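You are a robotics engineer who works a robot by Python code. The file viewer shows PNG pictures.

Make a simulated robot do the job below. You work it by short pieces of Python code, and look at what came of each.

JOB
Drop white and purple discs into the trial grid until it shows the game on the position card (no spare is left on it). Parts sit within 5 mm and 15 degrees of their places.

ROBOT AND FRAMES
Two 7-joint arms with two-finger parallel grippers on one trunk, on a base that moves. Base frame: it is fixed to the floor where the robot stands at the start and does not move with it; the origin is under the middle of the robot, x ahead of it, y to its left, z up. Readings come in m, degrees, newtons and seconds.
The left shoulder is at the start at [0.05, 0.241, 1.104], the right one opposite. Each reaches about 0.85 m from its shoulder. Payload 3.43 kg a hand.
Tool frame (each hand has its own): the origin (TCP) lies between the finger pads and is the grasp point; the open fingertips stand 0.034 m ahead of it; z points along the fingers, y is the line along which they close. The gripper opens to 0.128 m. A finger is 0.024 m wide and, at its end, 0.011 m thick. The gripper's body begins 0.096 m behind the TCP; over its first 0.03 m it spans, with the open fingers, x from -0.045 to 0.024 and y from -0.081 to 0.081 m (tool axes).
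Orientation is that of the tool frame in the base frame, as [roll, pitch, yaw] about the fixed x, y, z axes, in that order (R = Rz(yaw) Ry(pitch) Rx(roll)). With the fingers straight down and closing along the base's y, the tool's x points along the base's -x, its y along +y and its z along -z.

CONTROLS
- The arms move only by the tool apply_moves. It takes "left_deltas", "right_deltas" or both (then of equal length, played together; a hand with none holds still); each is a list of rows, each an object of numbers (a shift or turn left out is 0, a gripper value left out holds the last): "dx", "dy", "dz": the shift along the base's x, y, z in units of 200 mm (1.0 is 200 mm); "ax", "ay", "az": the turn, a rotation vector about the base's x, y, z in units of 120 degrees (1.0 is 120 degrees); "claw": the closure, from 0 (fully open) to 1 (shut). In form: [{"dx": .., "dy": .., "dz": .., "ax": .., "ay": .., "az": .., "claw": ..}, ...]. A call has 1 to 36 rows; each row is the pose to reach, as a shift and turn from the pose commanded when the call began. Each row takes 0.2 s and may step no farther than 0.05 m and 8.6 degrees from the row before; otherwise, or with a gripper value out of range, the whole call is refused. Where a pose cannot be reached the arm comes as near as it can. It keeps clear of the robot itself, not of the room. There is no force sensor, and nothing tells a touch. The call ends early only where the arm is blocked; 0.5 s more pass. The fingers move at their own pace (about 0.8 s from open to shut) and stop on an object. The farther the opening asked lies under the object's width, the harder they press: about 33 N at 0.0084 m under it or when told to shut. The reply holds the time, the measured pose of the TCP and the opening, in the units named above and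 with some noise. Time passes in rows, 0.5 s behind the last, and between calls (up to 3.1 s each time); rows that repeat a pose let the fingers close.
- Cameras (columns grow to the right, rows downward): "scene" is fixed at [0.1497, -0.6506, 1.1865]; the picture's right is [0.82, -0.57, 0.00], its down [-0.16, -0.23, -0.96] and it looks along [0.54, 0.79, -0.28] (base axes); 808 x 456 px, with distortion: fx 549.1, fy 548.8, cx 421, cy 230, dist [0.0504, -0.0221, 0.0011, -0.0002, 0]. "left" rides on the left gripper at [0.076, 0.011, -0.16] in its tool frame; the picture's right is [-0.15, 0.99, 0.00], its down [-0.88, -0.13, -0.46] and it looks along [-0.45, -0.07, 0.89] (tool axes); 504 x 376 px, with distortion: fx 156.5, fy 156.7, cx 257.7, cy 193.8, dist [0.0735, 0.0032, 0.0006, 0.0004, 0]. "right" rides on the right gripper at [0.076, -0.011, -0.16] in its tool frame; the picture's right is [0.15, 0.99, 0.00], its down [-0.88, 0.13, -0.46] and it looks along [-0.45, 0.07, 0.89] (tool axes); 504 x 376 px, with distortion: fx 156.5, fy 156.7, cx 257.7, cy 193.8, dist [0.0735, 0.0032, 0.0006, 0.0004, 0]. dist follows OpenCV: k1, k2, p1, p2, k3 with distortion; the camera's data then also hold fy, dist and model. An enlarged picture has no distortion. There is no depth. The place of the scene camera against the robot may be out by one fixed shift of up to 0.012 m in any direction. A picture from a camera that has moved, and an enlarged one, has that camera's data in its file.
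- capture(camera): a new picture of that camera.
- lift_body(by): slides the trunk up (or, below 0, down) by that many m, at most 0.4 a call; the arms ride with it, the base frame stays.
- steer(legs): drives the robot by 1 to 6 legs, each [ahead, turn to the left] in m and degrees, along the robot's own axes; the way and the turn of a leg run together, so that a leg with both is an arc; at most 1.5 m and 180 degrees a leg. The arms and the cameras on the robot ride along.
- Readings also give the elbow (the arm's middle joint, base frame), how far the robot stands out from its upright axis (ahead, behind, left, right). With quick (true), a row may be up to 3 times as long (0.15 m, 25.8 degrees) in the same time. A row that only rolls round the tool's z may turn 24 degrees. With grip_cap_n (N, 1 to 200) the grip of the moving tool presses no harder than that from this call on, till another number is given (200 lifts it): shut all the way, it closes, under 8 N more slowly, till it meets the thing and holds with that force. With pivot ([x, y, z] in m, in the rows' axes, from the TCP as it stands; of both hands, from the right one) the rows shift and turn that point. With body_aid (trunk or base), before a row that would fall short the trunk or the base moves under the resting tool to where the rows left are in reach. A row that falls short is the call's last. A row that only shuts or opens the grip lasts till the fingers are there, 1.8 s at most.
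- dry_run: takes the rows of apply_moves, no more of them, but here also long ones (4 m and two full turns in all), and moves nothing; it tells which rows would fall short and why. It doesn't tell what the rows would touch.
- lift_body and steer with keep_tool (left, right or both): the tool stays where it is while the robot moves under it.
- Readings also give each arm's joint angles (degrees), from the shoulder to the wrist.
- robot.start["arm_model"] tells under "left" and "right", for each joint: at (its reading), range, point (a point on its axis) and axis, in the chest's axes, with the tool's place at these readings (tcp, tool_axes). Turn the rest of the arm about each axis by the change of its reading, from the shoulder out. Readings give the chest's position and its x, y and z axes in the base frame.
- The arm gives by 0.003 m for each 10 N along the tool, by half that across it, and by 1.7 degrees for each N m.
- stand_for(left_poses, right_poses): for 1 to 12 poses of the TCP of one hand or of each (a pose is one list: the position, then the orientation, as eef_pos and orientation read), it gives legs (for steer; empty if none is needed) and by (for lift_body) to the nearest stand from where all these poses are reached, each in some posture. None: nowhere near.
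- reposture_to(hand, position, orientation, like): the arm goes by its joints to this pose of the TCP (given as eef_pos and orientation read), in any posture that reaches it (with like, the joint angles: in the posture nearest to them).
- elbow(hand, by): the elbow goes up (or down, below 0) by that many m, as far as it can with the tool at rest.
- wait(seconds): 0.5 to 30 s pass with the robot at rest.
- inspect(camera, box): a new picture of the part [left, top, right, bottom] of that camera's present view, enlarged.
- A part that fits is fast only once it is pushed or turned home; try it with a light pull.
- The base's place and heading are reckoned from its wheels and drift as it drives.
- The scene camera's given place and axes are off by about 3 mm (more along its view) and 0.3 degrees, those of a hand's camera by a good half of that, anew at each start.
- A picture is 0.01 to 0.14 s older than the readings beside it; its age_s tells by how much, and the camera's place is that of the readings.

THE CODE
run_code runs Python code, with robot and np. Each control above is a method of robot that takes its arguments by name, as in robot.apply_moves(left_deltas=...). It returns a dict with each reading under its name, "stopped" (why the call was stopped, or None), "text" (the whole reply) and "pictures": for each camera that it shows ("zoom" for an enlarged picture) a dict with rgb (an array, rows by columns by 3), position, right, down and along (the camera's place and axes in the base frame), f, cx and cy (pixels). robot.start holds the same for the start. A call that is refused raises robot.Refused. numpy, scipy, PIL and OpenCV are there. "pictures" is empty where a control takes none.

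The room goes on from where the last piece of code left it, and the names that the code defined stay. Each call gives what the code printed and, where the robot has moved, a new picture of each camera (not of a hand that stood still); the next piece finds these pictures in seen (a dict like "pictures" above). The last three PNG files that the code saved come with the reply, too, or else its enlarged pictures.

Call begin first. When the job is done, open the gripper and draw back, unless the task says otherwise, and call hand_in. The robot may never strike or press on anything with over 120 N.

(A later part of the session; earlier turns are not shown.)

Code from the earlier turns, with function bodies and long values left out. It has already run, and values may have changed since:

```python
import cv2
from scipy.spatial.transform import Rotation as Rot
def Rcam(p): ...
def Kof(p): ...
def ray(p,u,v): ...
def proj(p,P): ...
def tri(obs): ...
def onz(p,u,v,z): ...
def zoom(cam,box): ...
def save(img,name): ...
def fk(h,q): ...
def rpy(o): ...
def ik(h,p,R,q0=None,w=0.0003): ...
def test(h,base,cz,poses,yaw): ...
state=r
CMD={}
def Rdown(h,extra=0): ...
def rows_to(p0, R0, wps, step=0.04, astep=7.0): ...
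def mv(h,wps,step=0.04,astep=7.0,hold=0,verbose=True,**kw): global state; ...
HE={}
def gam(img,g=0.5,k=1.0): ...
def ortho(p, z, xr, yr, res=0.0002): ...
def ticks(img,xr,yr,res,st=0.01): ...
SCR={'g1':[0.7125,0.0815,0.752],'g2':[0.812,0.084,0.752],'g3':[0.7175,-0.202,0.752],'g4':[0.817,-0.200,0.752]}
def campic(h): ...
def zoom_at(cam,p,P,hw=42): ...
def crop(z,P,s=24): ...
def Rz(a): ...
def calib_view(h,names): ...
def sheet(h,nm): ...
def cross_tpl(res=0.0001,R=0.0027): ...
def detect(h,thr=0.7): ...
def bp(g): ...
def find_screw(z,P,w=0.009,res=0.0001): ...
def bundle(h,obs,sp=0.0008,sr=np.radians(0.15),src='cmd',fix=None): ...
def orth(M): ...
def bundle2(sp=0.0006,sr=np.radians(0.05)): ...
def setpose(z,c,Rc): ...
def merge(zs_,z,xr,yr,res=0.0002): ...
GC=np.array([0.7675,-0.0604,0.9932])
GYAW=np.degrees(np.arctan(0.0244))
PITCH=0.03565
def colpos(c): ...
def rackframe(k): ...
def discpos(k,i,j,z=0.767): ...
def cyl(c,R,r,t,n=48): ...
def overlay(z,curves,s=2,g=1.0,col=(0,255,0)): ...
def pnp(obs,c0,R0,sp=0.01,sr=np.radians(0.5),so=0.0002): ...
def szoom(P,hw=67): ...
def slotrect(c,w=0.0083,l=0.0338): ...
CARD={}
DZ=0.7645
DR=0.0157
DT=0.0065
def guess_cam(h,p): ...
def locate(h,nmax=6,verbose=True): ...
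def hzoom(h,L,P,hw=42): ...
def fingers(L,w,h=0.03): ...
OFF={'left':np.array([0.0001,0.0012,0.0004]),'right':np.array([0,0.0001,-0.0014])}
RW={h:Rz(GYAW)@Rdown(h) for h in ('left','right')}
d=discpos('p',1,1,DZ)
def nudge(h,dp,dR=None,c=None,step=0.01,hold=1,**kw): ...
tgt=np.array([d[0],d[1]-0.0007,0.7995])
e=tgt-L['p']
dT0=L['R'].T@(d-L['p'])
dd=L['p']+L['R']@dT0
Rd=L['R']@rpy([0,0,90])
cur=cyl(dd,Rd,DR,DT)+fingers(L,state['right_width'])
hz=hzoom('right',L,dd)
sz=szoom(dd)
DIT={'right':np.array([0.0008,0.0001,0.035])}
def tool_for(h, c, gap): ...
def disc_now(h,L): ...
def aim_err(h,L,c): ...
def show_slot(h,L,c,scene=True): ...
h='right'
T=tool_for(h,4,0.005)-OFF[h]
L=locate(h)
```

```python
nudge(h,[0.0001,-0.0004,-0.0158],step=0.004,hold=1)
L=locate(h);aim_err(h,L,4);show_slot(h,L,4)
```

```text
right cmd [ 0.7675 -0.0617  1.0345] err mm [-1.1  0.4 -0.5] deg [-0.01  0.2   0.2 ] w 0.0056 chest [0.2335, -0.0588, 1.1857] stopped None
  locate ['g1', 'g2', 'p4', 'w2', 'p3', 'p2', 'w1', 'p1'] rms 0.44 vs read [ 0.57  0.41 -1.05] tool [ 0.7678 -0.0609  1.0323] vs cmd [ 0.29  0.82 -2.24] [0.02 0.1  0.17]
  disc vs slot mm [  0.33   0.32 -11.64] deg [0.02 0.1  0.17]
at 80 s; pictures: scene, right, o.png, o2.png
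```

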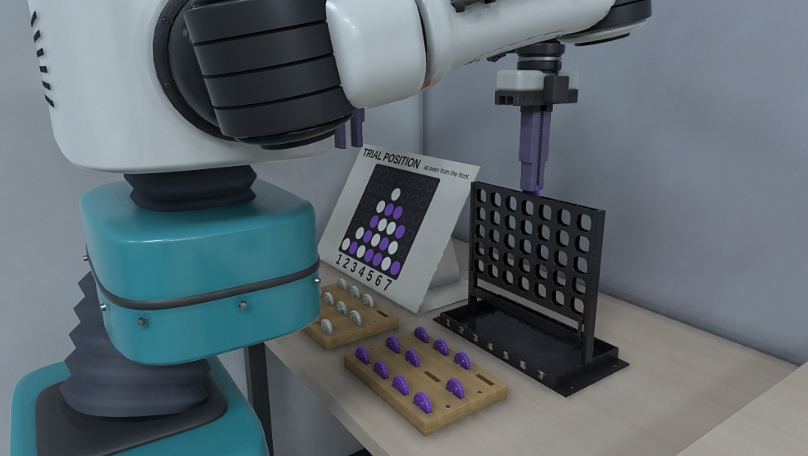

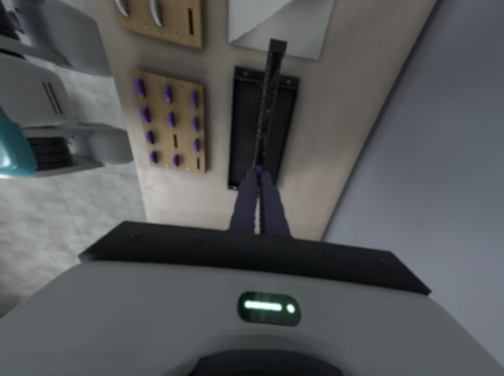

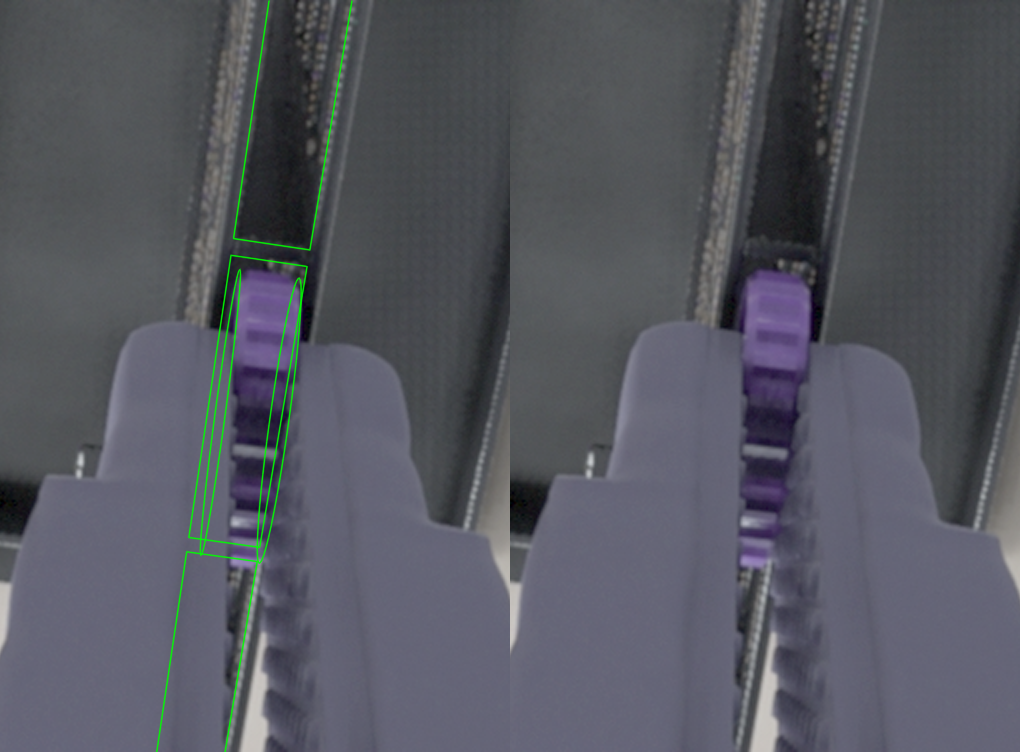

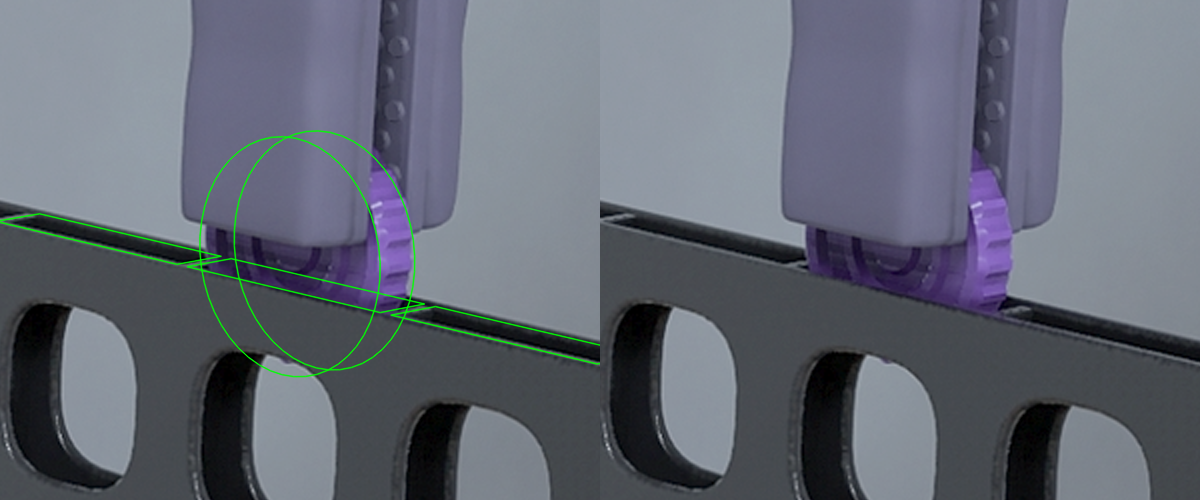

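```python
nudge(h,[0,0,0],c=0.89,hold=4)
nudge(h,[0,0,0.04],c=0.83,step=0.02,hold=0)
def front(g=0.7):
    z=szoom(GC+[0,0,-0.105],150)
    res=0.0004;ys=np.arange(0.14,-0.14,-res);zs_=np.arange(1.01,0.77,-res)
    Z,Y=np.meshgrid(zs_,ys,indexing='ij');P=np.stack([np.full_like(Y,-0.0035),Y,Z],-1).reshape(-1,3)@Rz(GYAW).T+[GC[0],GC[1],0]
    C=(P-z['position'])@Rcam(z).T;uv=(C[:,:2]/C[:,2:]*z['f']+[z['cx'],z['cy']]).reshape(Z.shape+(2,)).astype(np.float32)
    return cv2.remap(np.ascontiguousarray(z['rgb']),uv[...,0],uv[...,1],cv2.INTER_CUBIC),z
f,z=front();save(gam(f,0.7),'o.png');save(z['rgb'],'o2.png')
```

```text
right cmd [ 0.7675 -0.0617  1.0345] err mm [-1.1  0.4 -0.4] deg [-0.01  0.2   0.2 ] w 0.0144 chest [0.2335, -0.0588, 1.1857] stopped None
right cmd [ 0.7675 -0.0617  1.0745] err mm [-0.2  0.8  0. ] deg [-0.01  0.2   0.2 ] w 0.0215 chest [0.2335, -0.0588, 1.1857] stopped None
at 82 s; pictures: scene, right, o.png, o2.png
```

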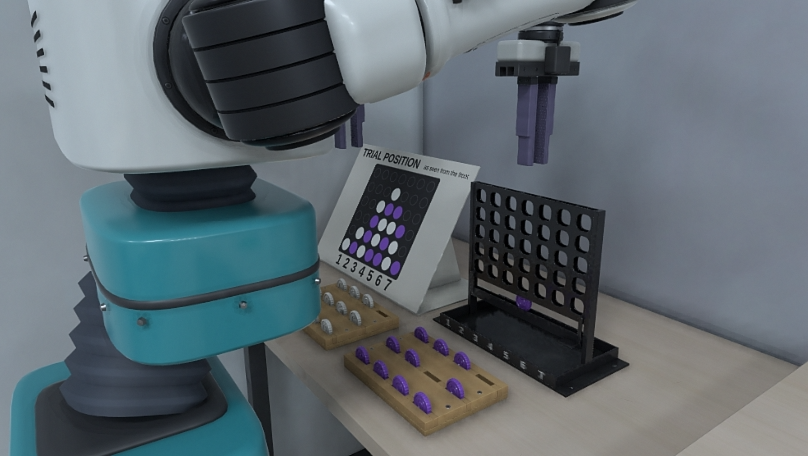

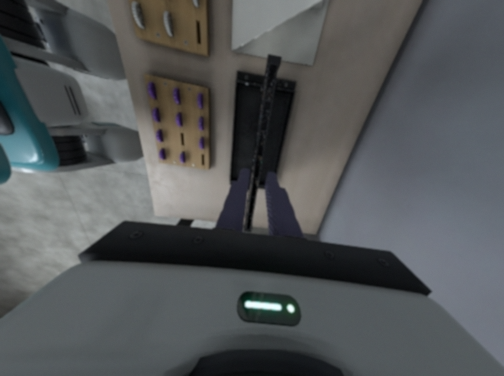

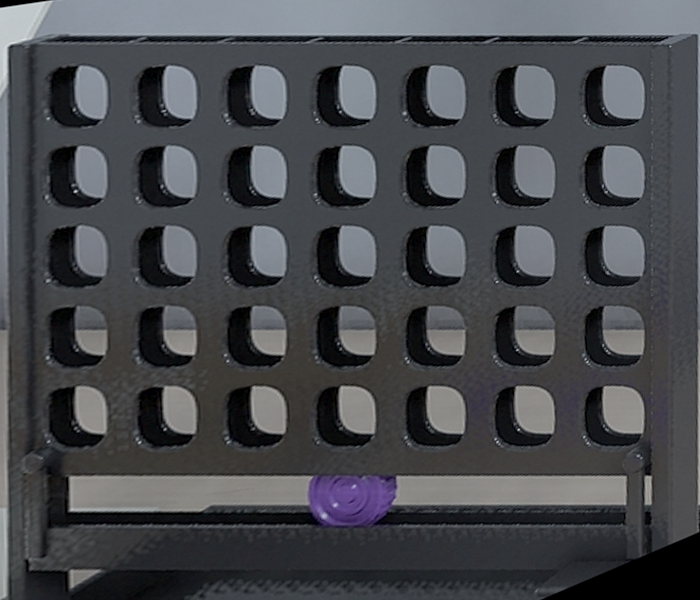

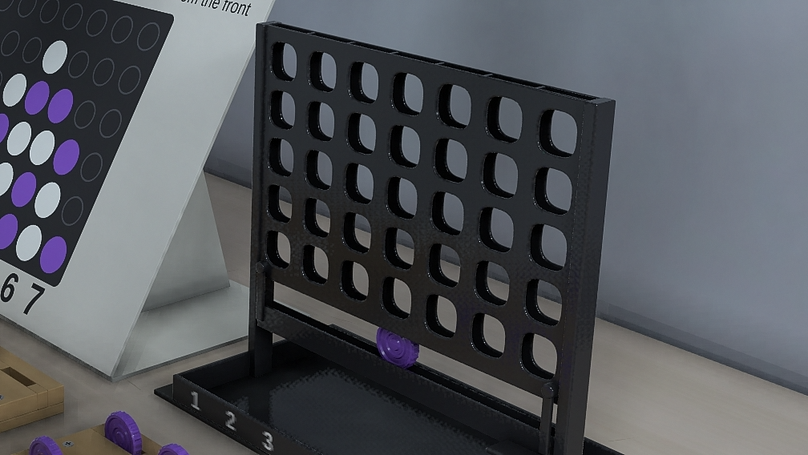

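```python
GRID={c:'' for c in range(1,8)};GRID[4]='P';USED={('p',1,1)}
PARK={'right':[0.62,-0.27,1.085],'left':[0.62,0.19,1.085]}
def park(h): mv(h,[(PARK[h],RW[h],0.83)],verbose=False)
park('right')
h='left';d=discpos('w',1,1,DZ)
mv(h,[([d[0],d[1],0.95],RW[h],0.83),([d[0],d[1],0.85],RW[h],0.83),(np.array([d[0],d[1],0.822])-OFF[h],None,None)],hold=2)
L=locate(h)
tgt=np.array([d[0],d[1],0.7995])
cur=cyl(d,Rz(GYAW),DR,DT)+fingers(L,state[h+'_width'])
save(overlay(hzoom(h,L,d+[0,0,0.02]),cur),'o.png')
save(overlay(szoom(d+[0,0,0.025]),cur,s=1.5),'o2.png');print(state['stands out'])
```

```text
left cmd [0.5503 0.1779 0.8216] err mm [0.2 1.2 0.3] deg [ 0.2 -0.1  0. ] w 0.0219 chest [0.2321, -0.0595, 1.1854] stopped None
  locate ['w1', 'w2', 'p3', 'p4', 'g1', 'g2'] rms 0.79 vs read [ 0.3  -0.21  0.14] tool [0.5507 0.1792 0.8217] vs cmd [0.38 1.27 0.09] [ 0.2   0.1  -0.01]
[0.455, 0.28, 0.562, 0.527]
at 86 s; pictures: scene, right, left, o.png, o2.png
```

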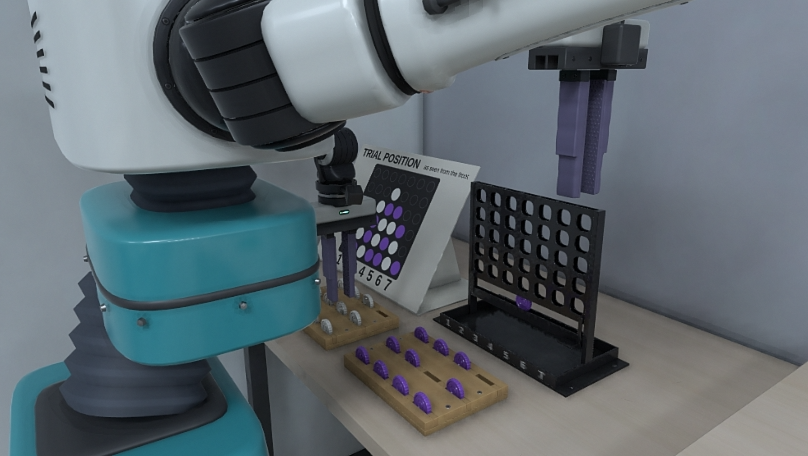

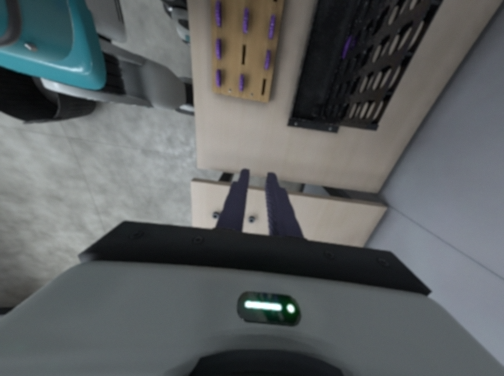

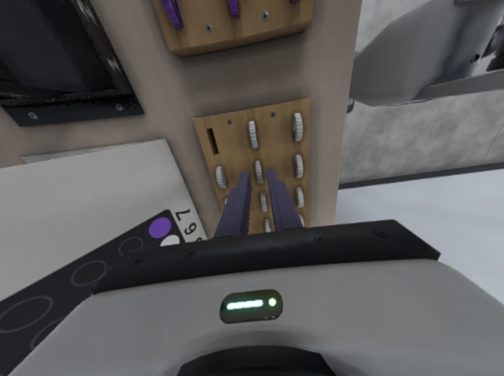

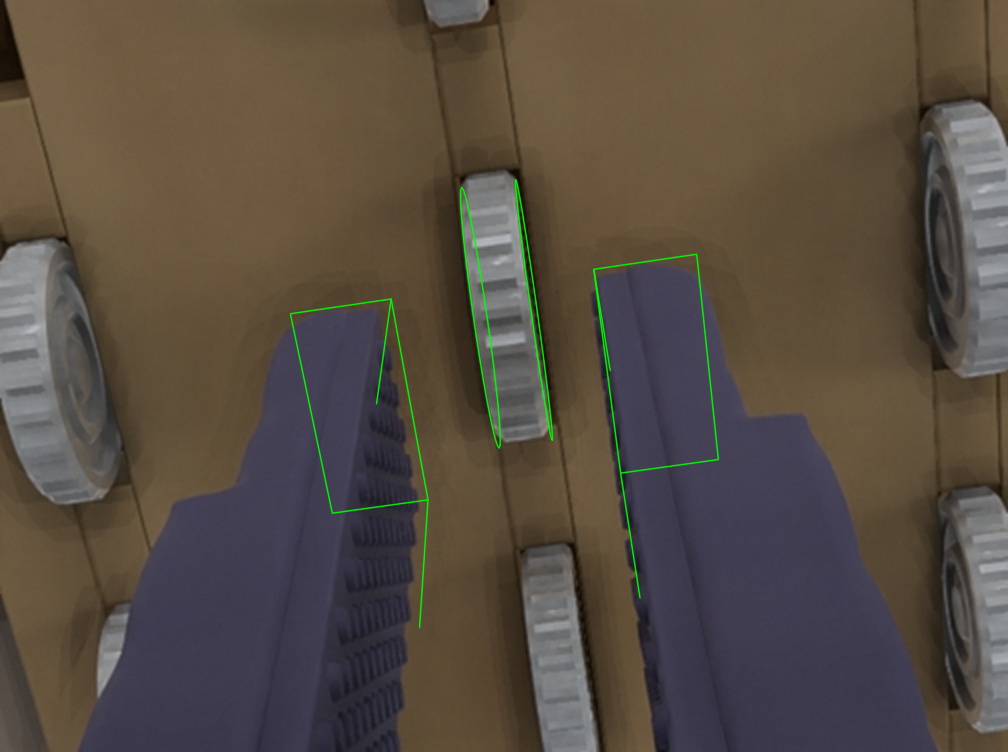

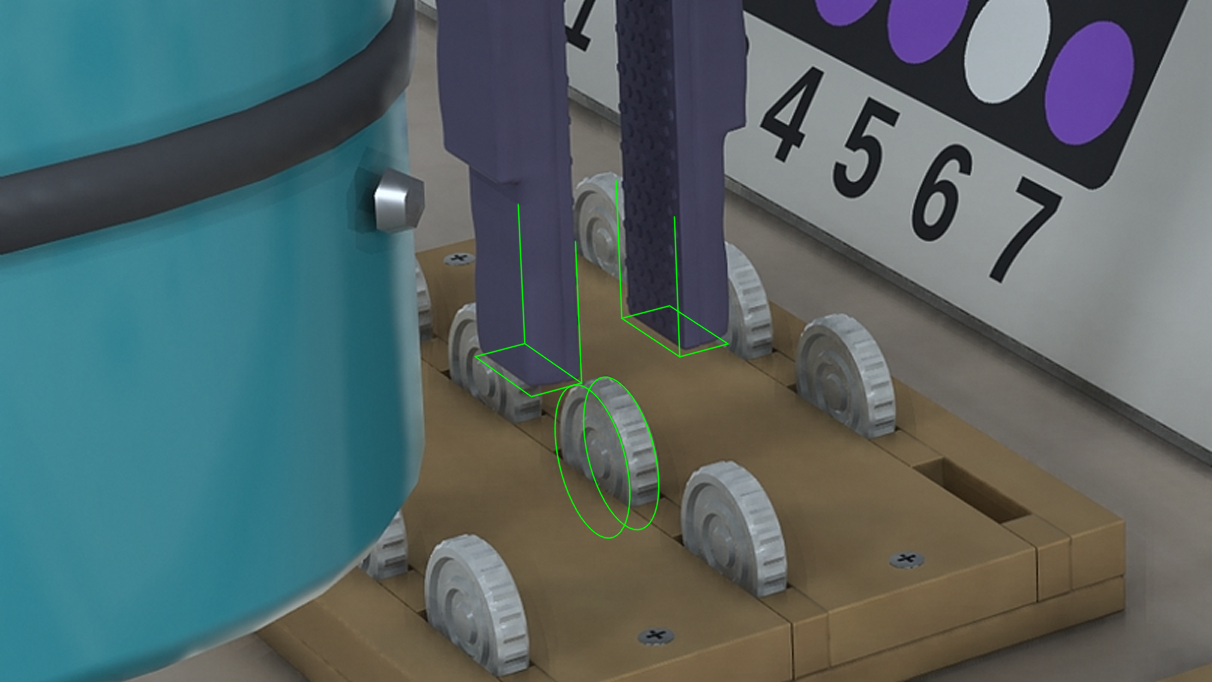

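```python
_dp=discpos
def discpos(k,i,j,z=DZ): return _dp(k,i,j,z)+[0,-0.0009,0]
d=discpos('w',1,1)
tgt=np.array([d[0]-0.0003,d[1],0.8000])
nudge(h,tgt-L['p'],step=0.008,hold=2)
L=locate(h);e=tgt-L['p'];print('left to go',e*1000)
nudge(h,e*(np.abs(e)>0.0004),c=1.0,hold=5,grip_cap_n=15)
L=locate(h);DIT[h]=L['R'].T@(d-L['p']);print(DIT[h]);USED.add(('w',1,1))
nudge(h,[0,0,0.03],step=0.008,hold=0)
nudge(h,[0,0,0.05],step=0.025,hold=1)
L=locate(h);dd=disc_now(h,L)
cur=cyl(dd,L['R']@rpy([0,0,90]),DR,DT)
save(overlay(hzoom(h,L,dd),cur),'o.png')
save(overlay(szoom(dd),cur,s=1.5),'o2.png')
```

```text
left cmd [0.5497 0.1769 0.7999] err mm [0.9 1.1 0.3] deg [ 0.2 -0.1  0. ] w 0.0219 chest [0.2333, -0.0606, 1.1793] stopped None
  locate ['w1', 'w2', 'p4', 'g1'] rms 0.79 vs read [-0.21 -0.33  0.36] tool [0.5501 0.1783 0.8008] vs cmd [0.37 1.36 0.91] [ 0.18  0.03 -0.  ]
left to go [ 0.0109 -0.0945 -0.8216]
left cmd [0.5497 0.1769 0.7991] err mm [ 1.2 -0.5  0.1] deg [ 0.2 -0.1  0. ] w 0.0058 chest [0.2333, -0.0606, 1.1792] stopped None
  locate ['w1', 'w2', 'p4', 'g1'] rms 0.65 vs read [-0.7   0.89  0.54] tool [0.5502 0.1783 0.8   ] vs cmd [0.45 1.4  0.87] [ 0.19  0.02 -0.01]
[ 0.0003 -0.0002  0.0355]
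left cmd [0.5497 0.1769 0.8291] err mm [ 1.2  1.6 -0.4] deg [ 0.2 -0.2  0. ] w 0.0058 chest [0.2333, -0.0606, 1.1792] stopped None
left cmd [0.5497 0.1769 0.8791] err mm [ 1.7  0.5 -1.2] deg [ 0.2 -0.1  0. ] w 0.0058 chest [0.2334, -0.0605, 1.1792] stopped None
  locate ['w1', 'w2', 'p3', 'p4', 'g1', 'g2'] rms 0.74 vs read [-0.35  0.63  0.12] tool [0.5504 0.1778 0.8779] vs cmd [ 0.68  0.85 -1.15] [ 0.18 -0.   -0.  ]
at 92 s; pictures: scene, left, o.png, o2.png
```

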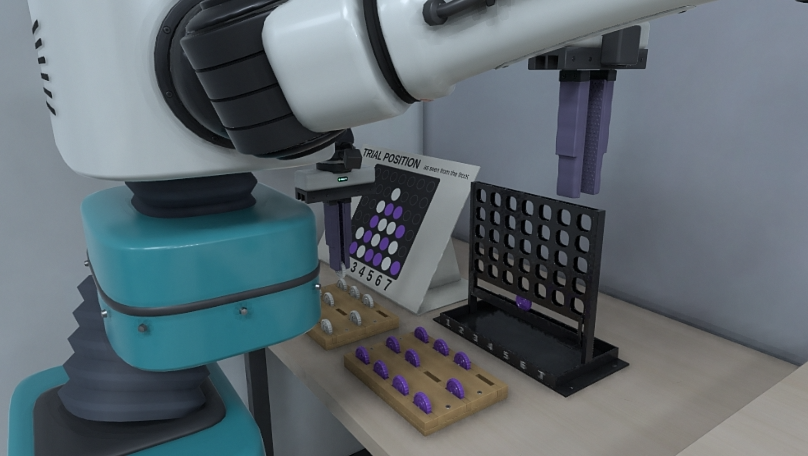

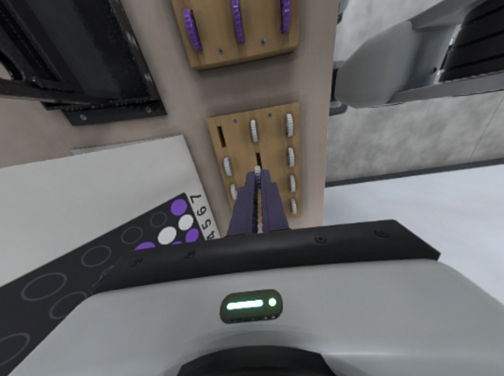

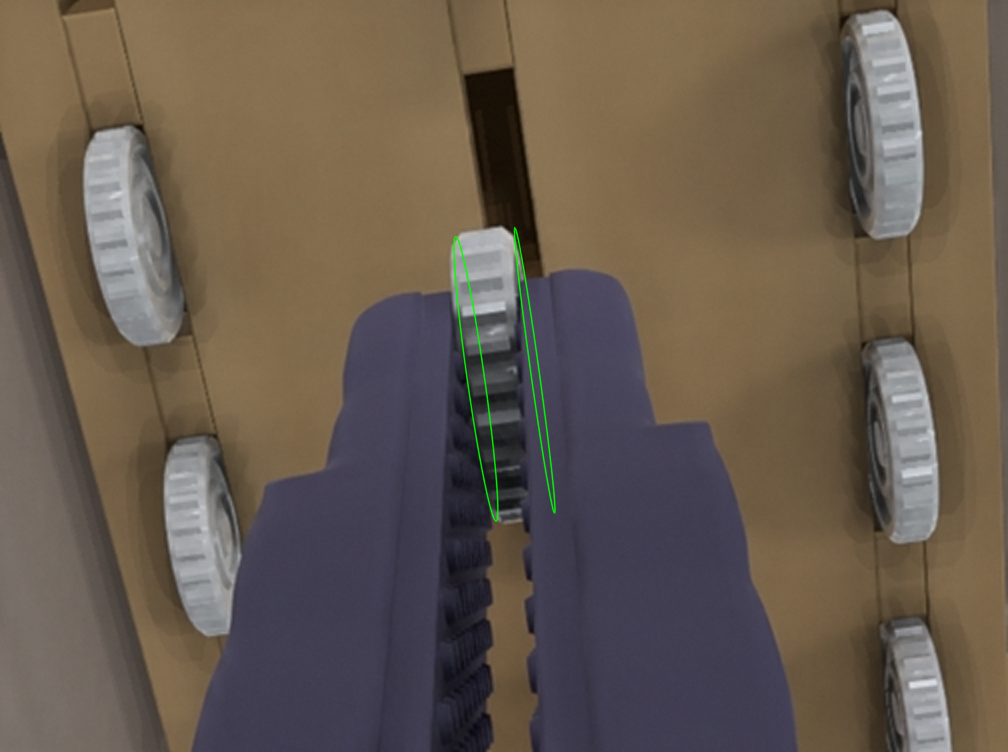

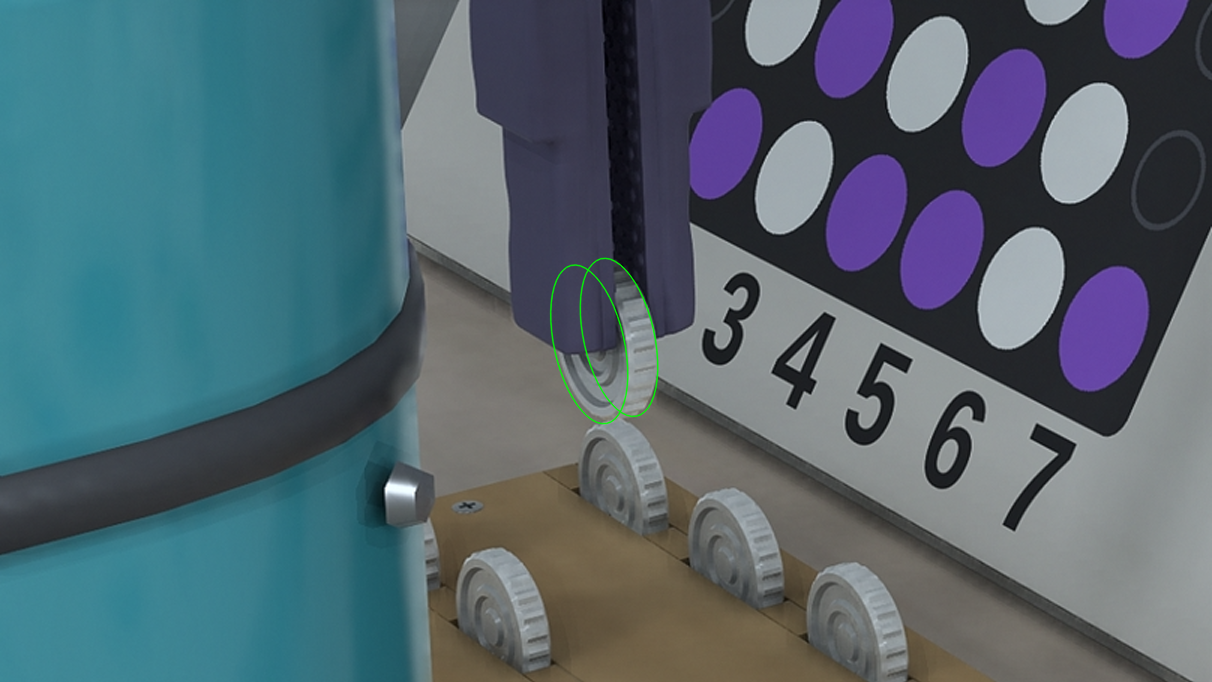

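```python
DIT['left']=np.array([0.0003,-0.0004,0.0355]);PARK['right']=[0.62,-0.38,1.09]
park('right')
def hover(h,c):
    T=tool_for(h,c,0.005)-OFF[h];p=CMD[h][0]
    mv(h,[([0.59,p[1]+0.4*(T[1]-p[1]),1.08],RW[h],None),([0.70,T[1],1.08],None,None),([T[0],T[1],1.075],None,None),(T+[0,0,0.01],None,None),(T,None,None)],hold=2)
    L=locate(h);e,ea=aim_err(h,L,c);return L,e,ea
L,e,ea=hover('left',6);show_slot('left',L,6);print(state['left_joint angles'])
```

```text
left cmd [ 0.7687 -0.1326  1.049 ] err mm [ 1.9 -0.7  0.3] deg [ 0.2 -0.2 -0.1] w 0.0058 chest [0.2333, -0.0605, 1.1793] stopped None
  locate ['g3', 'g4', 'p2', 'p1', 'p4', 'p3', 'w2', 'w1'] rms 0.29 vs read [-0.2   0.44 -0.25] tool [ 0.7697 -0.1324  1.049 ] vs cmd [ 0.95  0.14 -0.  ] [ 0.13  0.   -0.04]
  disc vs slot mm [ 0.83 -1.    4.6 ] deg [ 0.13  0.   -0.04]
[106.5, -13.4, -101.0, 38.8, -68.7, 93.5, -37.1]
at 96 s; pictures: scene, right, left, o.png, o2.png
```

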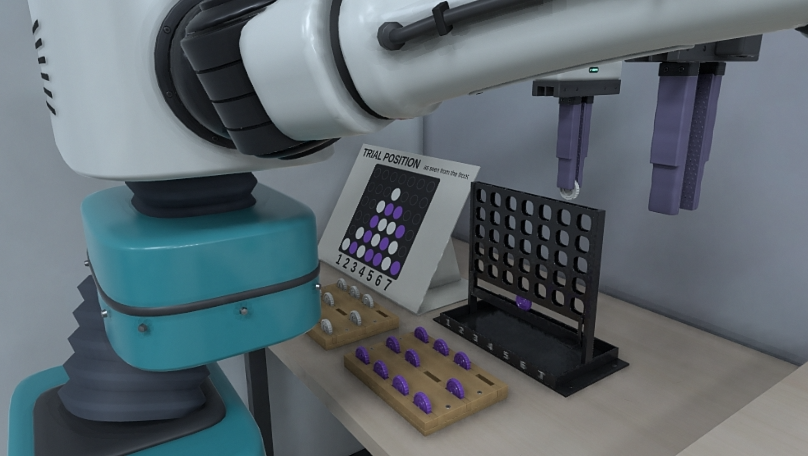

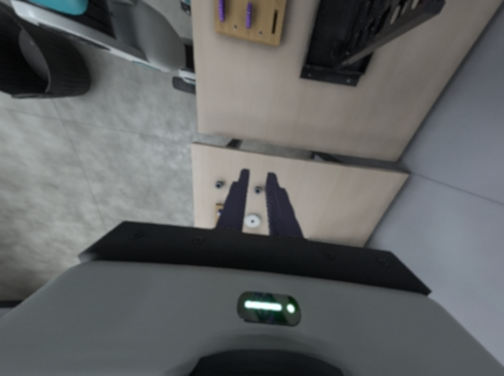

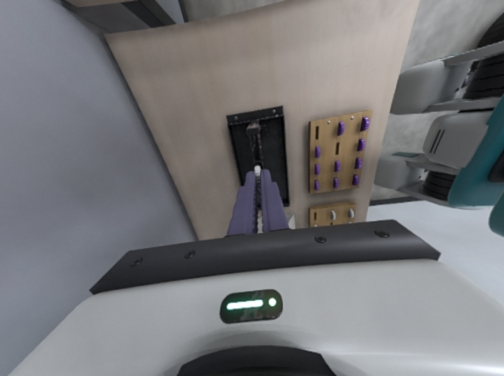

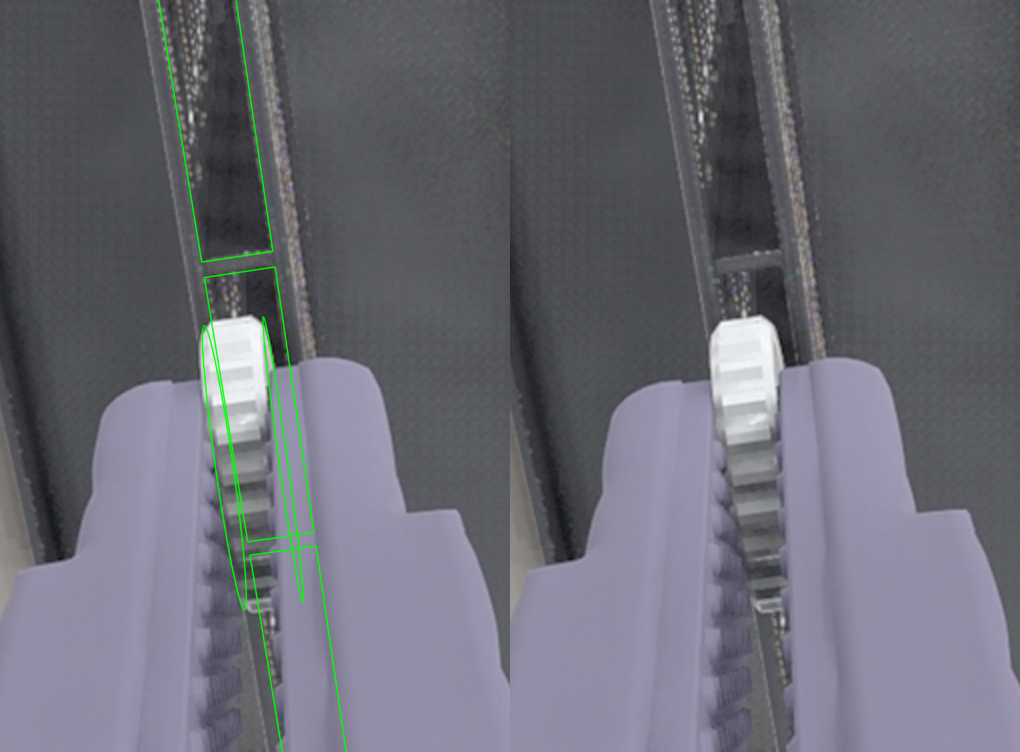

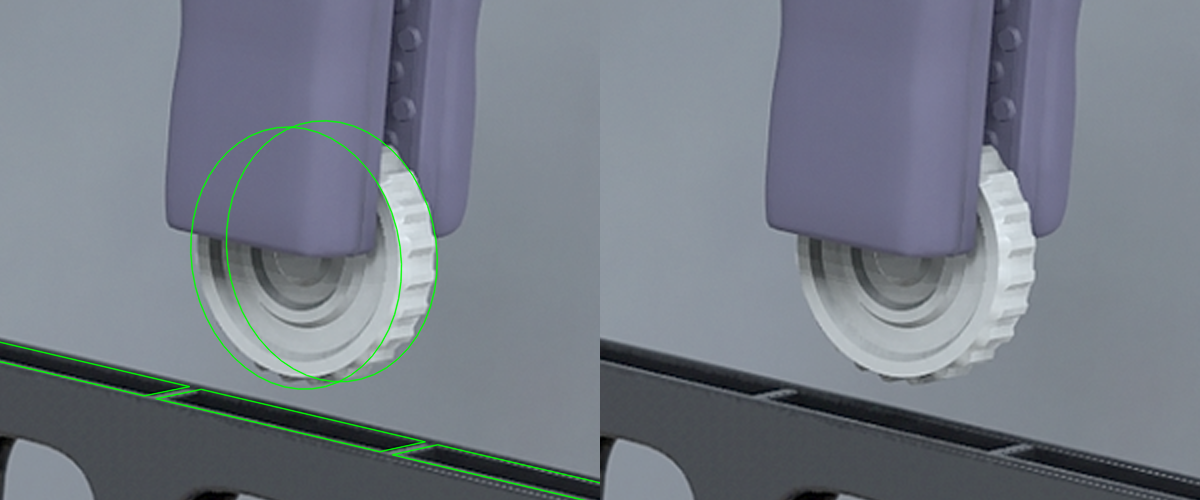

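```python
def align(h,c,L,e,ea,gap=0.002):
    for it in range(5):
        dp=Rz(GYAW)@np.array([-e[0],-e[1],gap-e[2]])
        nudge(h,dp,step=0.004,hold=1,verbose=False)
        L=locate(h,verbose=False);e,ea=aim_err(h,L,c)
        if abs(e[0])<0.00035 and abs(e[1])<0.0007 and L['n']>=3 and L['rms']<1.5: return L,e,ea
    raise RuntimeError('no alignment')
def insert(h,c,e,depth=0.011):
    nudge(h,Rz(GYAW)@np.array([-0.5*e[0],-0.5*e[1],-depth-e[2]]),step=0.0035,hold=1,verbose=False)
    L=locate(h,verbose=False);e,ea=aim_err(h,L,c);return L,e,ea
h='left'
L,e,ea=align(h,6,L,e,ea)
L,e,ea=insert(h,6,e);show_slot(h,L,6);print(state['left_width'])
```

```text
disc vs slot mm [-0.04  0.45  1.86] deg [ 0.17  0.03 -0.01]
  disc vs slot mm [ -0.41   1.5  -10.32] deg [ 0.14 -0.    0.01]
0.0058
at 98 s; pictures: scene, left, o.png, o2.png
```

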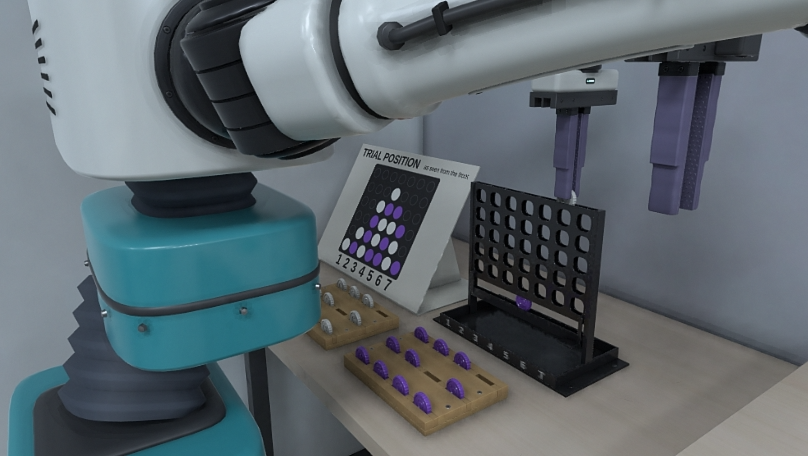

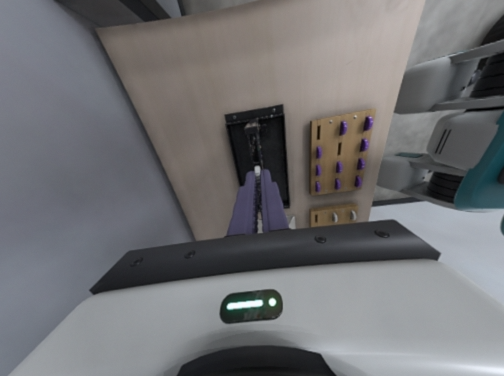

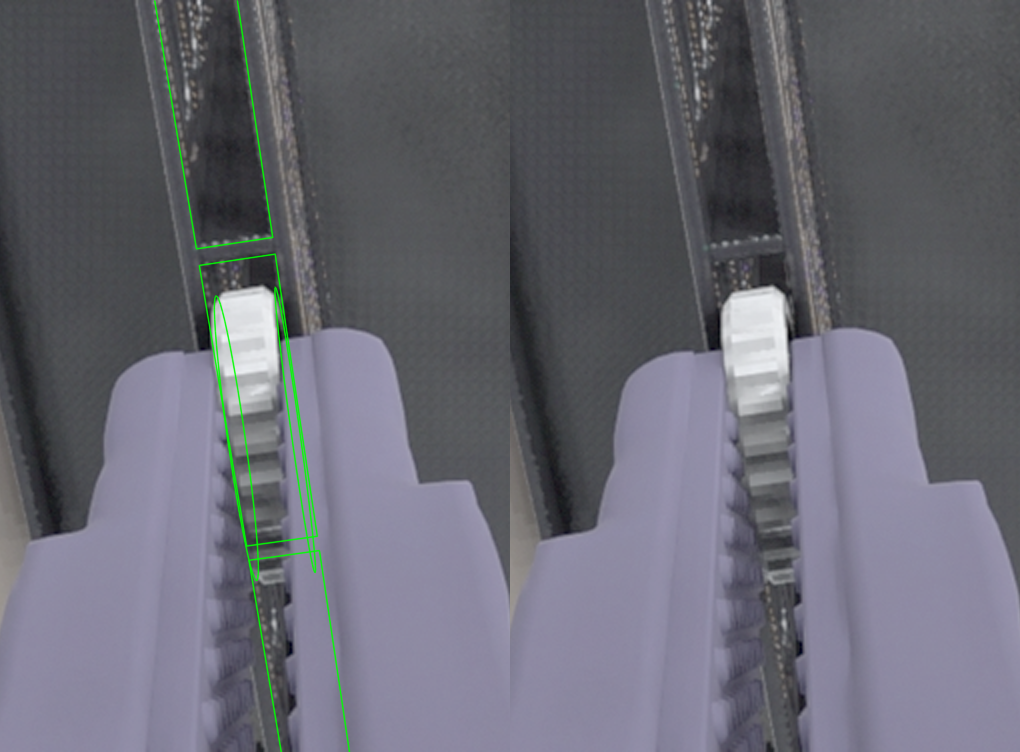

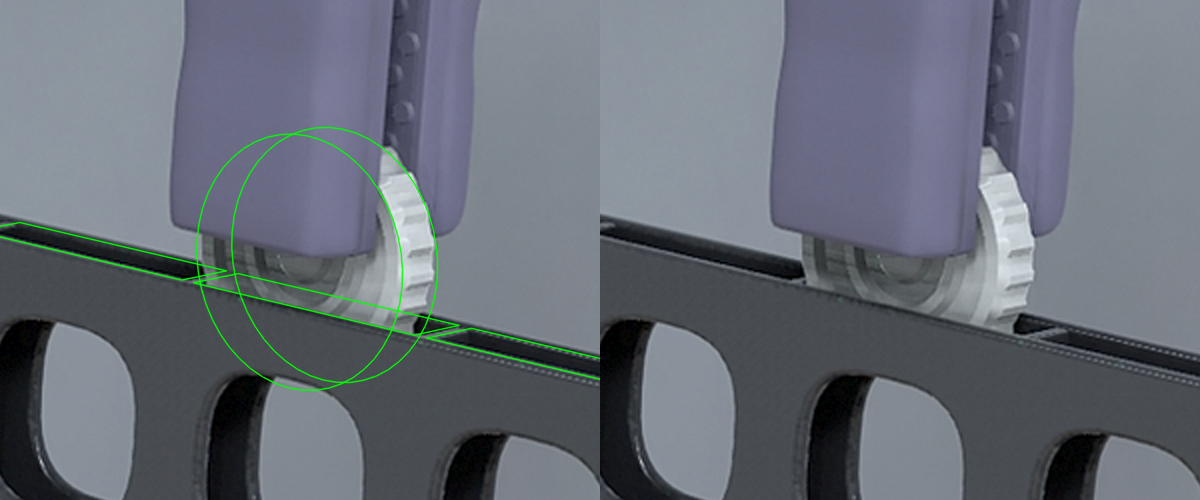

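```python
def release(h,c,e):
    for it in range(2):
        if abs(e[1])>0.0008 or abs(e[0])>0.0006:
            nudge(h,Rz(GYAW)@np.array([-0.7*e[0],-0.8*e[1],0]),hold=1,verbose=False)
            L=locate(h,verbose=False);e,ea=aim_err(h,L,c)
    nudge(h,[0,0,0],c=0.89,hold=4,verbose=False)
    nudge(h,[0,0,0.045],c=0.83,step=0.02,hold=0,verbose=False)
def readgrid():
    f,z=front();out={}
    for c in range(1,8):
        s=''
        for r_ in range(6):
            u=int((0.14-(4-c)*PITCH)/0.0004);v=int((1.01-(0.8135+0.032*r_))/0.0004)
            m=np.median(f[v-6:v+6,u-20:u-6].reshape(-1,3),0)
            s+='P' if (m[2]-m[1]>25) else ('W' if m.min()>75 and r_>0 else ('?' if r_==0 else '.'))
        out[c]=s
    return out,f,z
release(h,6,e);GRID[6]+='W'
park(h)
o,f,z=readgrid();print(o);save(gam(f,0.7),'o.png')
```

```text
disc vs slot mm [ -0.5    0.12 -10.05] deg [ 0.12 -0.02 -0.03]
{1: '?.....', 2: '?.....', 3: '?.....', 4: 'P.....', 5: '?.....', 6: '?.....', 7: '?W.WWW'}
at 104 s; pictures: scene, left, o.png
```

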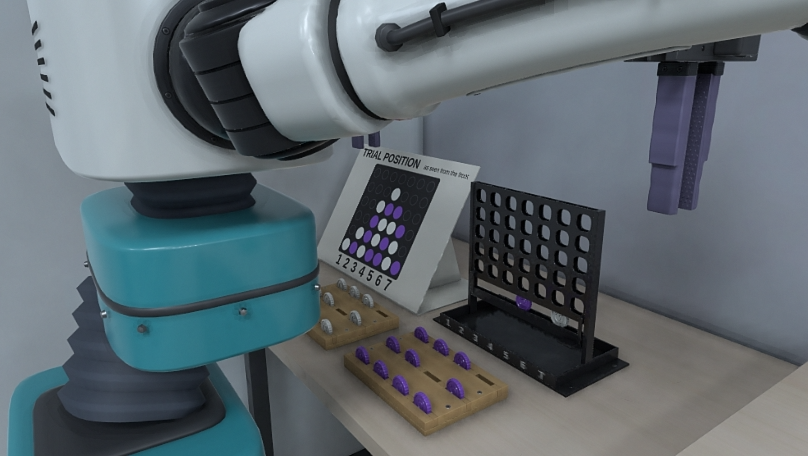

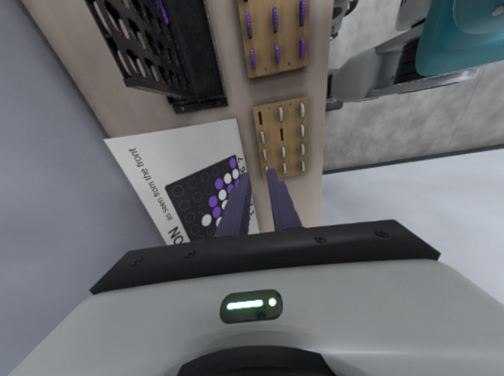

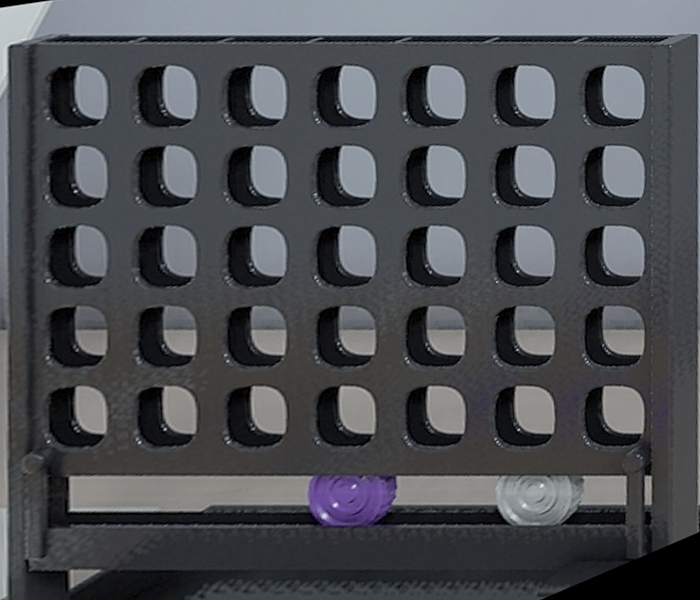

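```python
def locate(h,nmax=5,verbose=True):
    p=campic(h);c,Rc=guess_cam(h,p);pp=setpose(p,c,Rc);obs=[];cand=[]
    for n,X in SCR.items():
        if (Rc@(np.array(X)-c))[2]<0.05: continue
        u,v=proj(pp,X)[0]
        if not(8<u<496 and 6<v<218): continue
        if v>168 and 228<u<290: continue
        cand.append((np.linalg.norm(np.array(X)-c),n))
    cand.sort();zs_=[];used=[]
    for _,n in cand:
        z=None
        for z_ in zs_:
            u,v=proj(z_,SCR[n])[0]
            if 25<u<479 and 25<v<351: z=z_
        if z is None:
            if len(zs_)>=nmax: continue
            z=setpose(zoom_at(h,pp,SCR[n]),c,Rc);zs_.append(z)
        uv,s,_,Q=find_screw(z,SCR[n],w=0.006)
        if s>0.82: obs.append((np.array(SCR[n]),(uv[0]-z['cx'])/z['f'],(uv[1]-z['cy'])/z['f']));used.append(n)
    if len(obs)>=1:
        c2,R2,s=pnp(obs,c,Rc,sp=0.0006,sr=np.radians(0.05));rms=np.sqrt(np.mean(s.fun[:2*len(obs)]**2))
    else: c2,R2,rms=c,Rc,-1
    Rt=R2.T@HE[h][1];pt=c2-Rt@HE[h][0]
    if verbose: print('  locate',used,'rms %.2f'%rms,'vs read',np.round((c2-c)*1000,2),'vs cmd',np.round((pt-CMD[h][0])*1000,2))
    return dict(pic=setpose(p,c2,R2),cam=(c2,R2),p=pt,R=Rt,n=len(obs),rms=rms)
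YT={'right':0.0001,'left':-0.0004};ZT={'right':0.0350,'left':0.0355};HK={'right':'p','left':'w'}
def pick(h,i,j):
    k=HK[h];assert (k,i,j) not in USED
    d=discpos(k,i,j);tgt=d-RW[h]@np.array([0,YT[h],ZT[h]])
    wps=[([d[0],d[1],0.95],RW[h],0.83),([d[0],d[1],0.85],RW[h],0.83),(tgt+[0,0,0.022]-OFF[h],None,None)]
    t=robot.dry_run(**{h+'_deltas':rows_to(*CMD[h],wps+[(tgt,None,None)])[0]})['text']
    assert t.startswith('every row'),t
    mv(h,wps,hold=2,verbose=False)
    L=locate(h);assert np.linalg.norm(tgt+[0,0,0.022]-L['p'])<0.005
    nudge(h,tgt-L['p'],step=0.008,hold=1,verbose=False)
    L=locate(h,verbose=False);e=tgt-L['p'];print('  to go',np.round(e*1000,2),'stands',state['stands out'])
    assert np.linalg.norm(e)<0.003
    if np.abs(e).max()>0.0004: nudge(h,e*(np.abs(e)>0.0003),hold=0,verbose=False)
    nudge(h,[0,0,0],c=1.0,hold=5,grip_cap_n=15,verbose=False)
    L=locate(h,verbose=False);x=L['R'].T@(d-L['p']);print('  disc in tool',np.round(x*1000,2),'w',state[h+'_width'])
    assert 0.004<state[h+'_width']<0.008
    x[1]=YT[h];DIT[h]=x;USED.add((k,i,j))
    p=CMD[h][0]
    mv(h,[(p+[0,0,0.008],None,None),(p+[0,0,0.016],None,None),(p+[0,0,0.028],None,None),(p+[0,0,0.10],None,None)],verbose=False)
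    assert 0.004<state[h+'_width']<0.008
def gripview(h): return zoom(h,[216,140,300,203])
def slip(a,b):
    ga=cv2.cvtColor(a['rgb'],cv2.COLOR_RGB2GRAY).astype(np.float32);gb=cv2.cvtColor(b['rgb'],cv2.COLOR_RGB2GRAY).astype(np.float32)
    u,v=[int(x) for x in a['uv']]
    t=ga[v-62:v-15,u-10:u+11];s=cv2.matchTemplate(gb[v-82:v+5,u-20:u+21],t,cv2.TM_CCOEFF_NORMED)
    i,j=np.unravel_index(np.argmax(s),s.shape);return j-10,i-20,float(s.max())
def drop(h,c,L,e,ea):
    col='P' if h=='right' else 'W';assert CARD[c][len(GRID[c])]==col
    a=gripview(h);a['uv']=proj(setpose(a,*L['cam']),disc_now(h,L))[0]
    L,e,ea=align(h,c,L,e,ea)
    L,e,ea=insert(h,c,e)
    s=slip(a,gripview(h));print('  slip px',s,'w',state[h+'_width'])
    if not(abs(s[0])<=2 and abs(s[1])<=3 and s[2]>0.7 and e[2]<-0.009 and abs(e[0])<0.0012):
        show_slot(h,L,c);raise RuntimeError('check insertion')
    release(h,c,e);GRID[c]+=col
    park(h)
    f,z=front();save(gam(f,0.7)[::1,::1],'grid.png');print(GRID)
pick('right',1,0)
L,e,ea=hover('right',7);show_slot('right',L,7)
```

```text
locate [] rms -1.00 vs read [0. 0. 0.] vs cmd [1.59 1.08 1.18]
  to go [ 0.71 -0.    1.73] stands [0.451, 0.28, 0.556, 0.429]
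  disc in tool [-0.16  0.73 36.19] w 0.0053
right cmd [ 0.77   -0.1673  1.0515] err mm [ 0.7 -0.7 -2. ] deg [-0.   0.1  0.2] w 0.0053 chest [0.2329, -0.0594, 1.1798] stopped None
  locate ['g3', 'g4', 'p2', 'p4', 'g2', 'p1', 'p3'] rms 0.43 vs read [ 0.39  1.   -0.77] vs cmd [ 0.31  0.59 -3.05]
  disc vs slot mm [0.27 0.55 3.35] deg [0.1  0.09 0.12]
at 115 s; pictures: scene, right, o.png, o2.png
```

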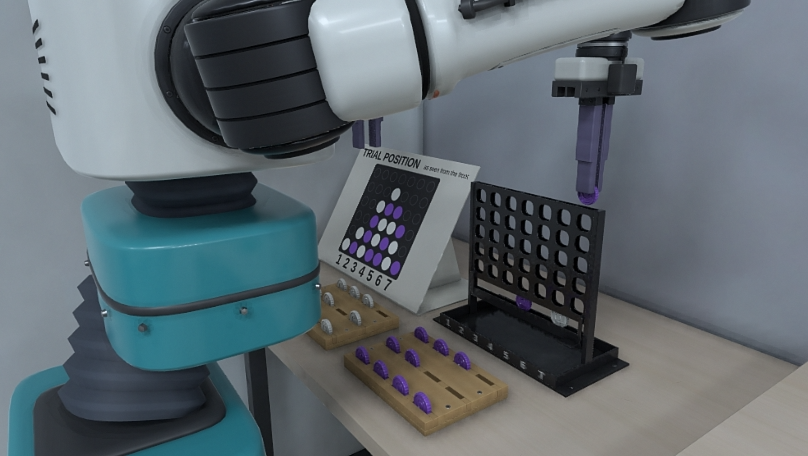

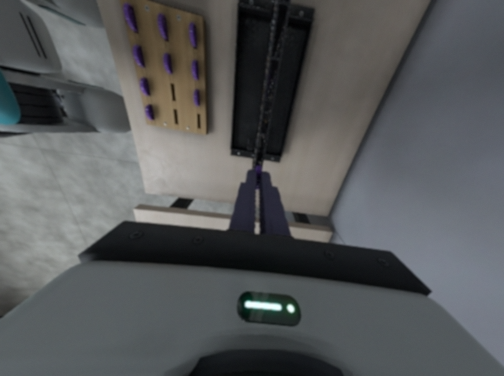

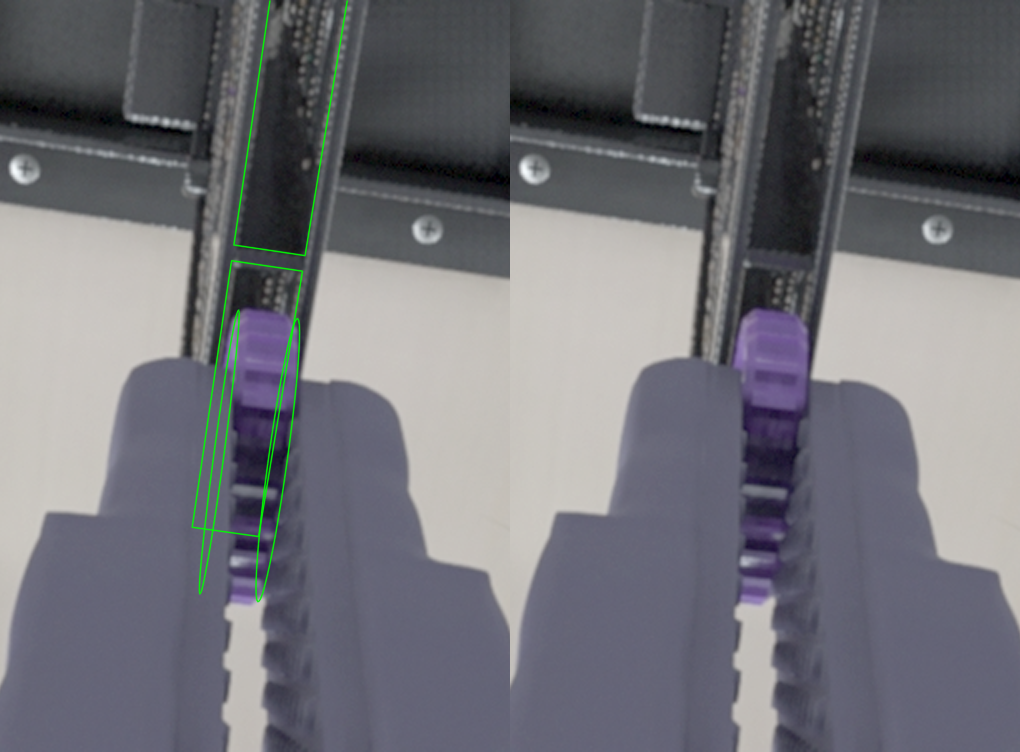

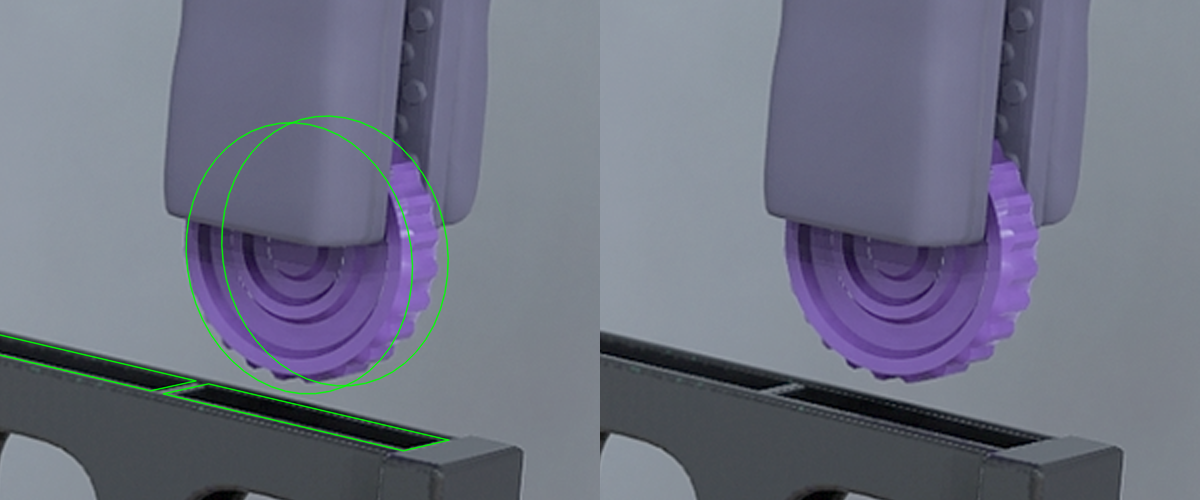

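```python
DIT['right']=np.array([0.0001,0.0001,0.0356])
e,ea=aim_err('right',L,7)
drop('right',7,L,e,ea)
pick('left',1,0)
L,e,ea=hover('left',6);show_slot('left',L,6)
```

```text
disc vs slot mm [0.27 0.81 3.94] deg [0.1  0.09 0.12]
  disc vs slot mm [ 0.07 -0.52  3.21] deg [ 0.11 -0.03  0.14]
  disc vs slot mm [ 0.75 -0.34 -9.63] deg [0.09 0.04 0.14]
  slip px (np.int64(3), np.int64(0), 0.8348054885864258) w 0.0053
Traceback (most recent call last):
  File "code36", line 4, in <module>
    drop('right',7,L,e,ea)
    ~~~~^^^^^^^^^^^^^^^^^^
  File "code35", line 60, in drop
    show_slot(h,L,c);raise RuntimeError('check insertion')
                     ^^^^^^^^^^^^^^^^^^^^^^^^^^^^^^^^^^^^^
RuntimeError: check insertion
at 117 s; pictures: scene, right, o.png, o2.png
```

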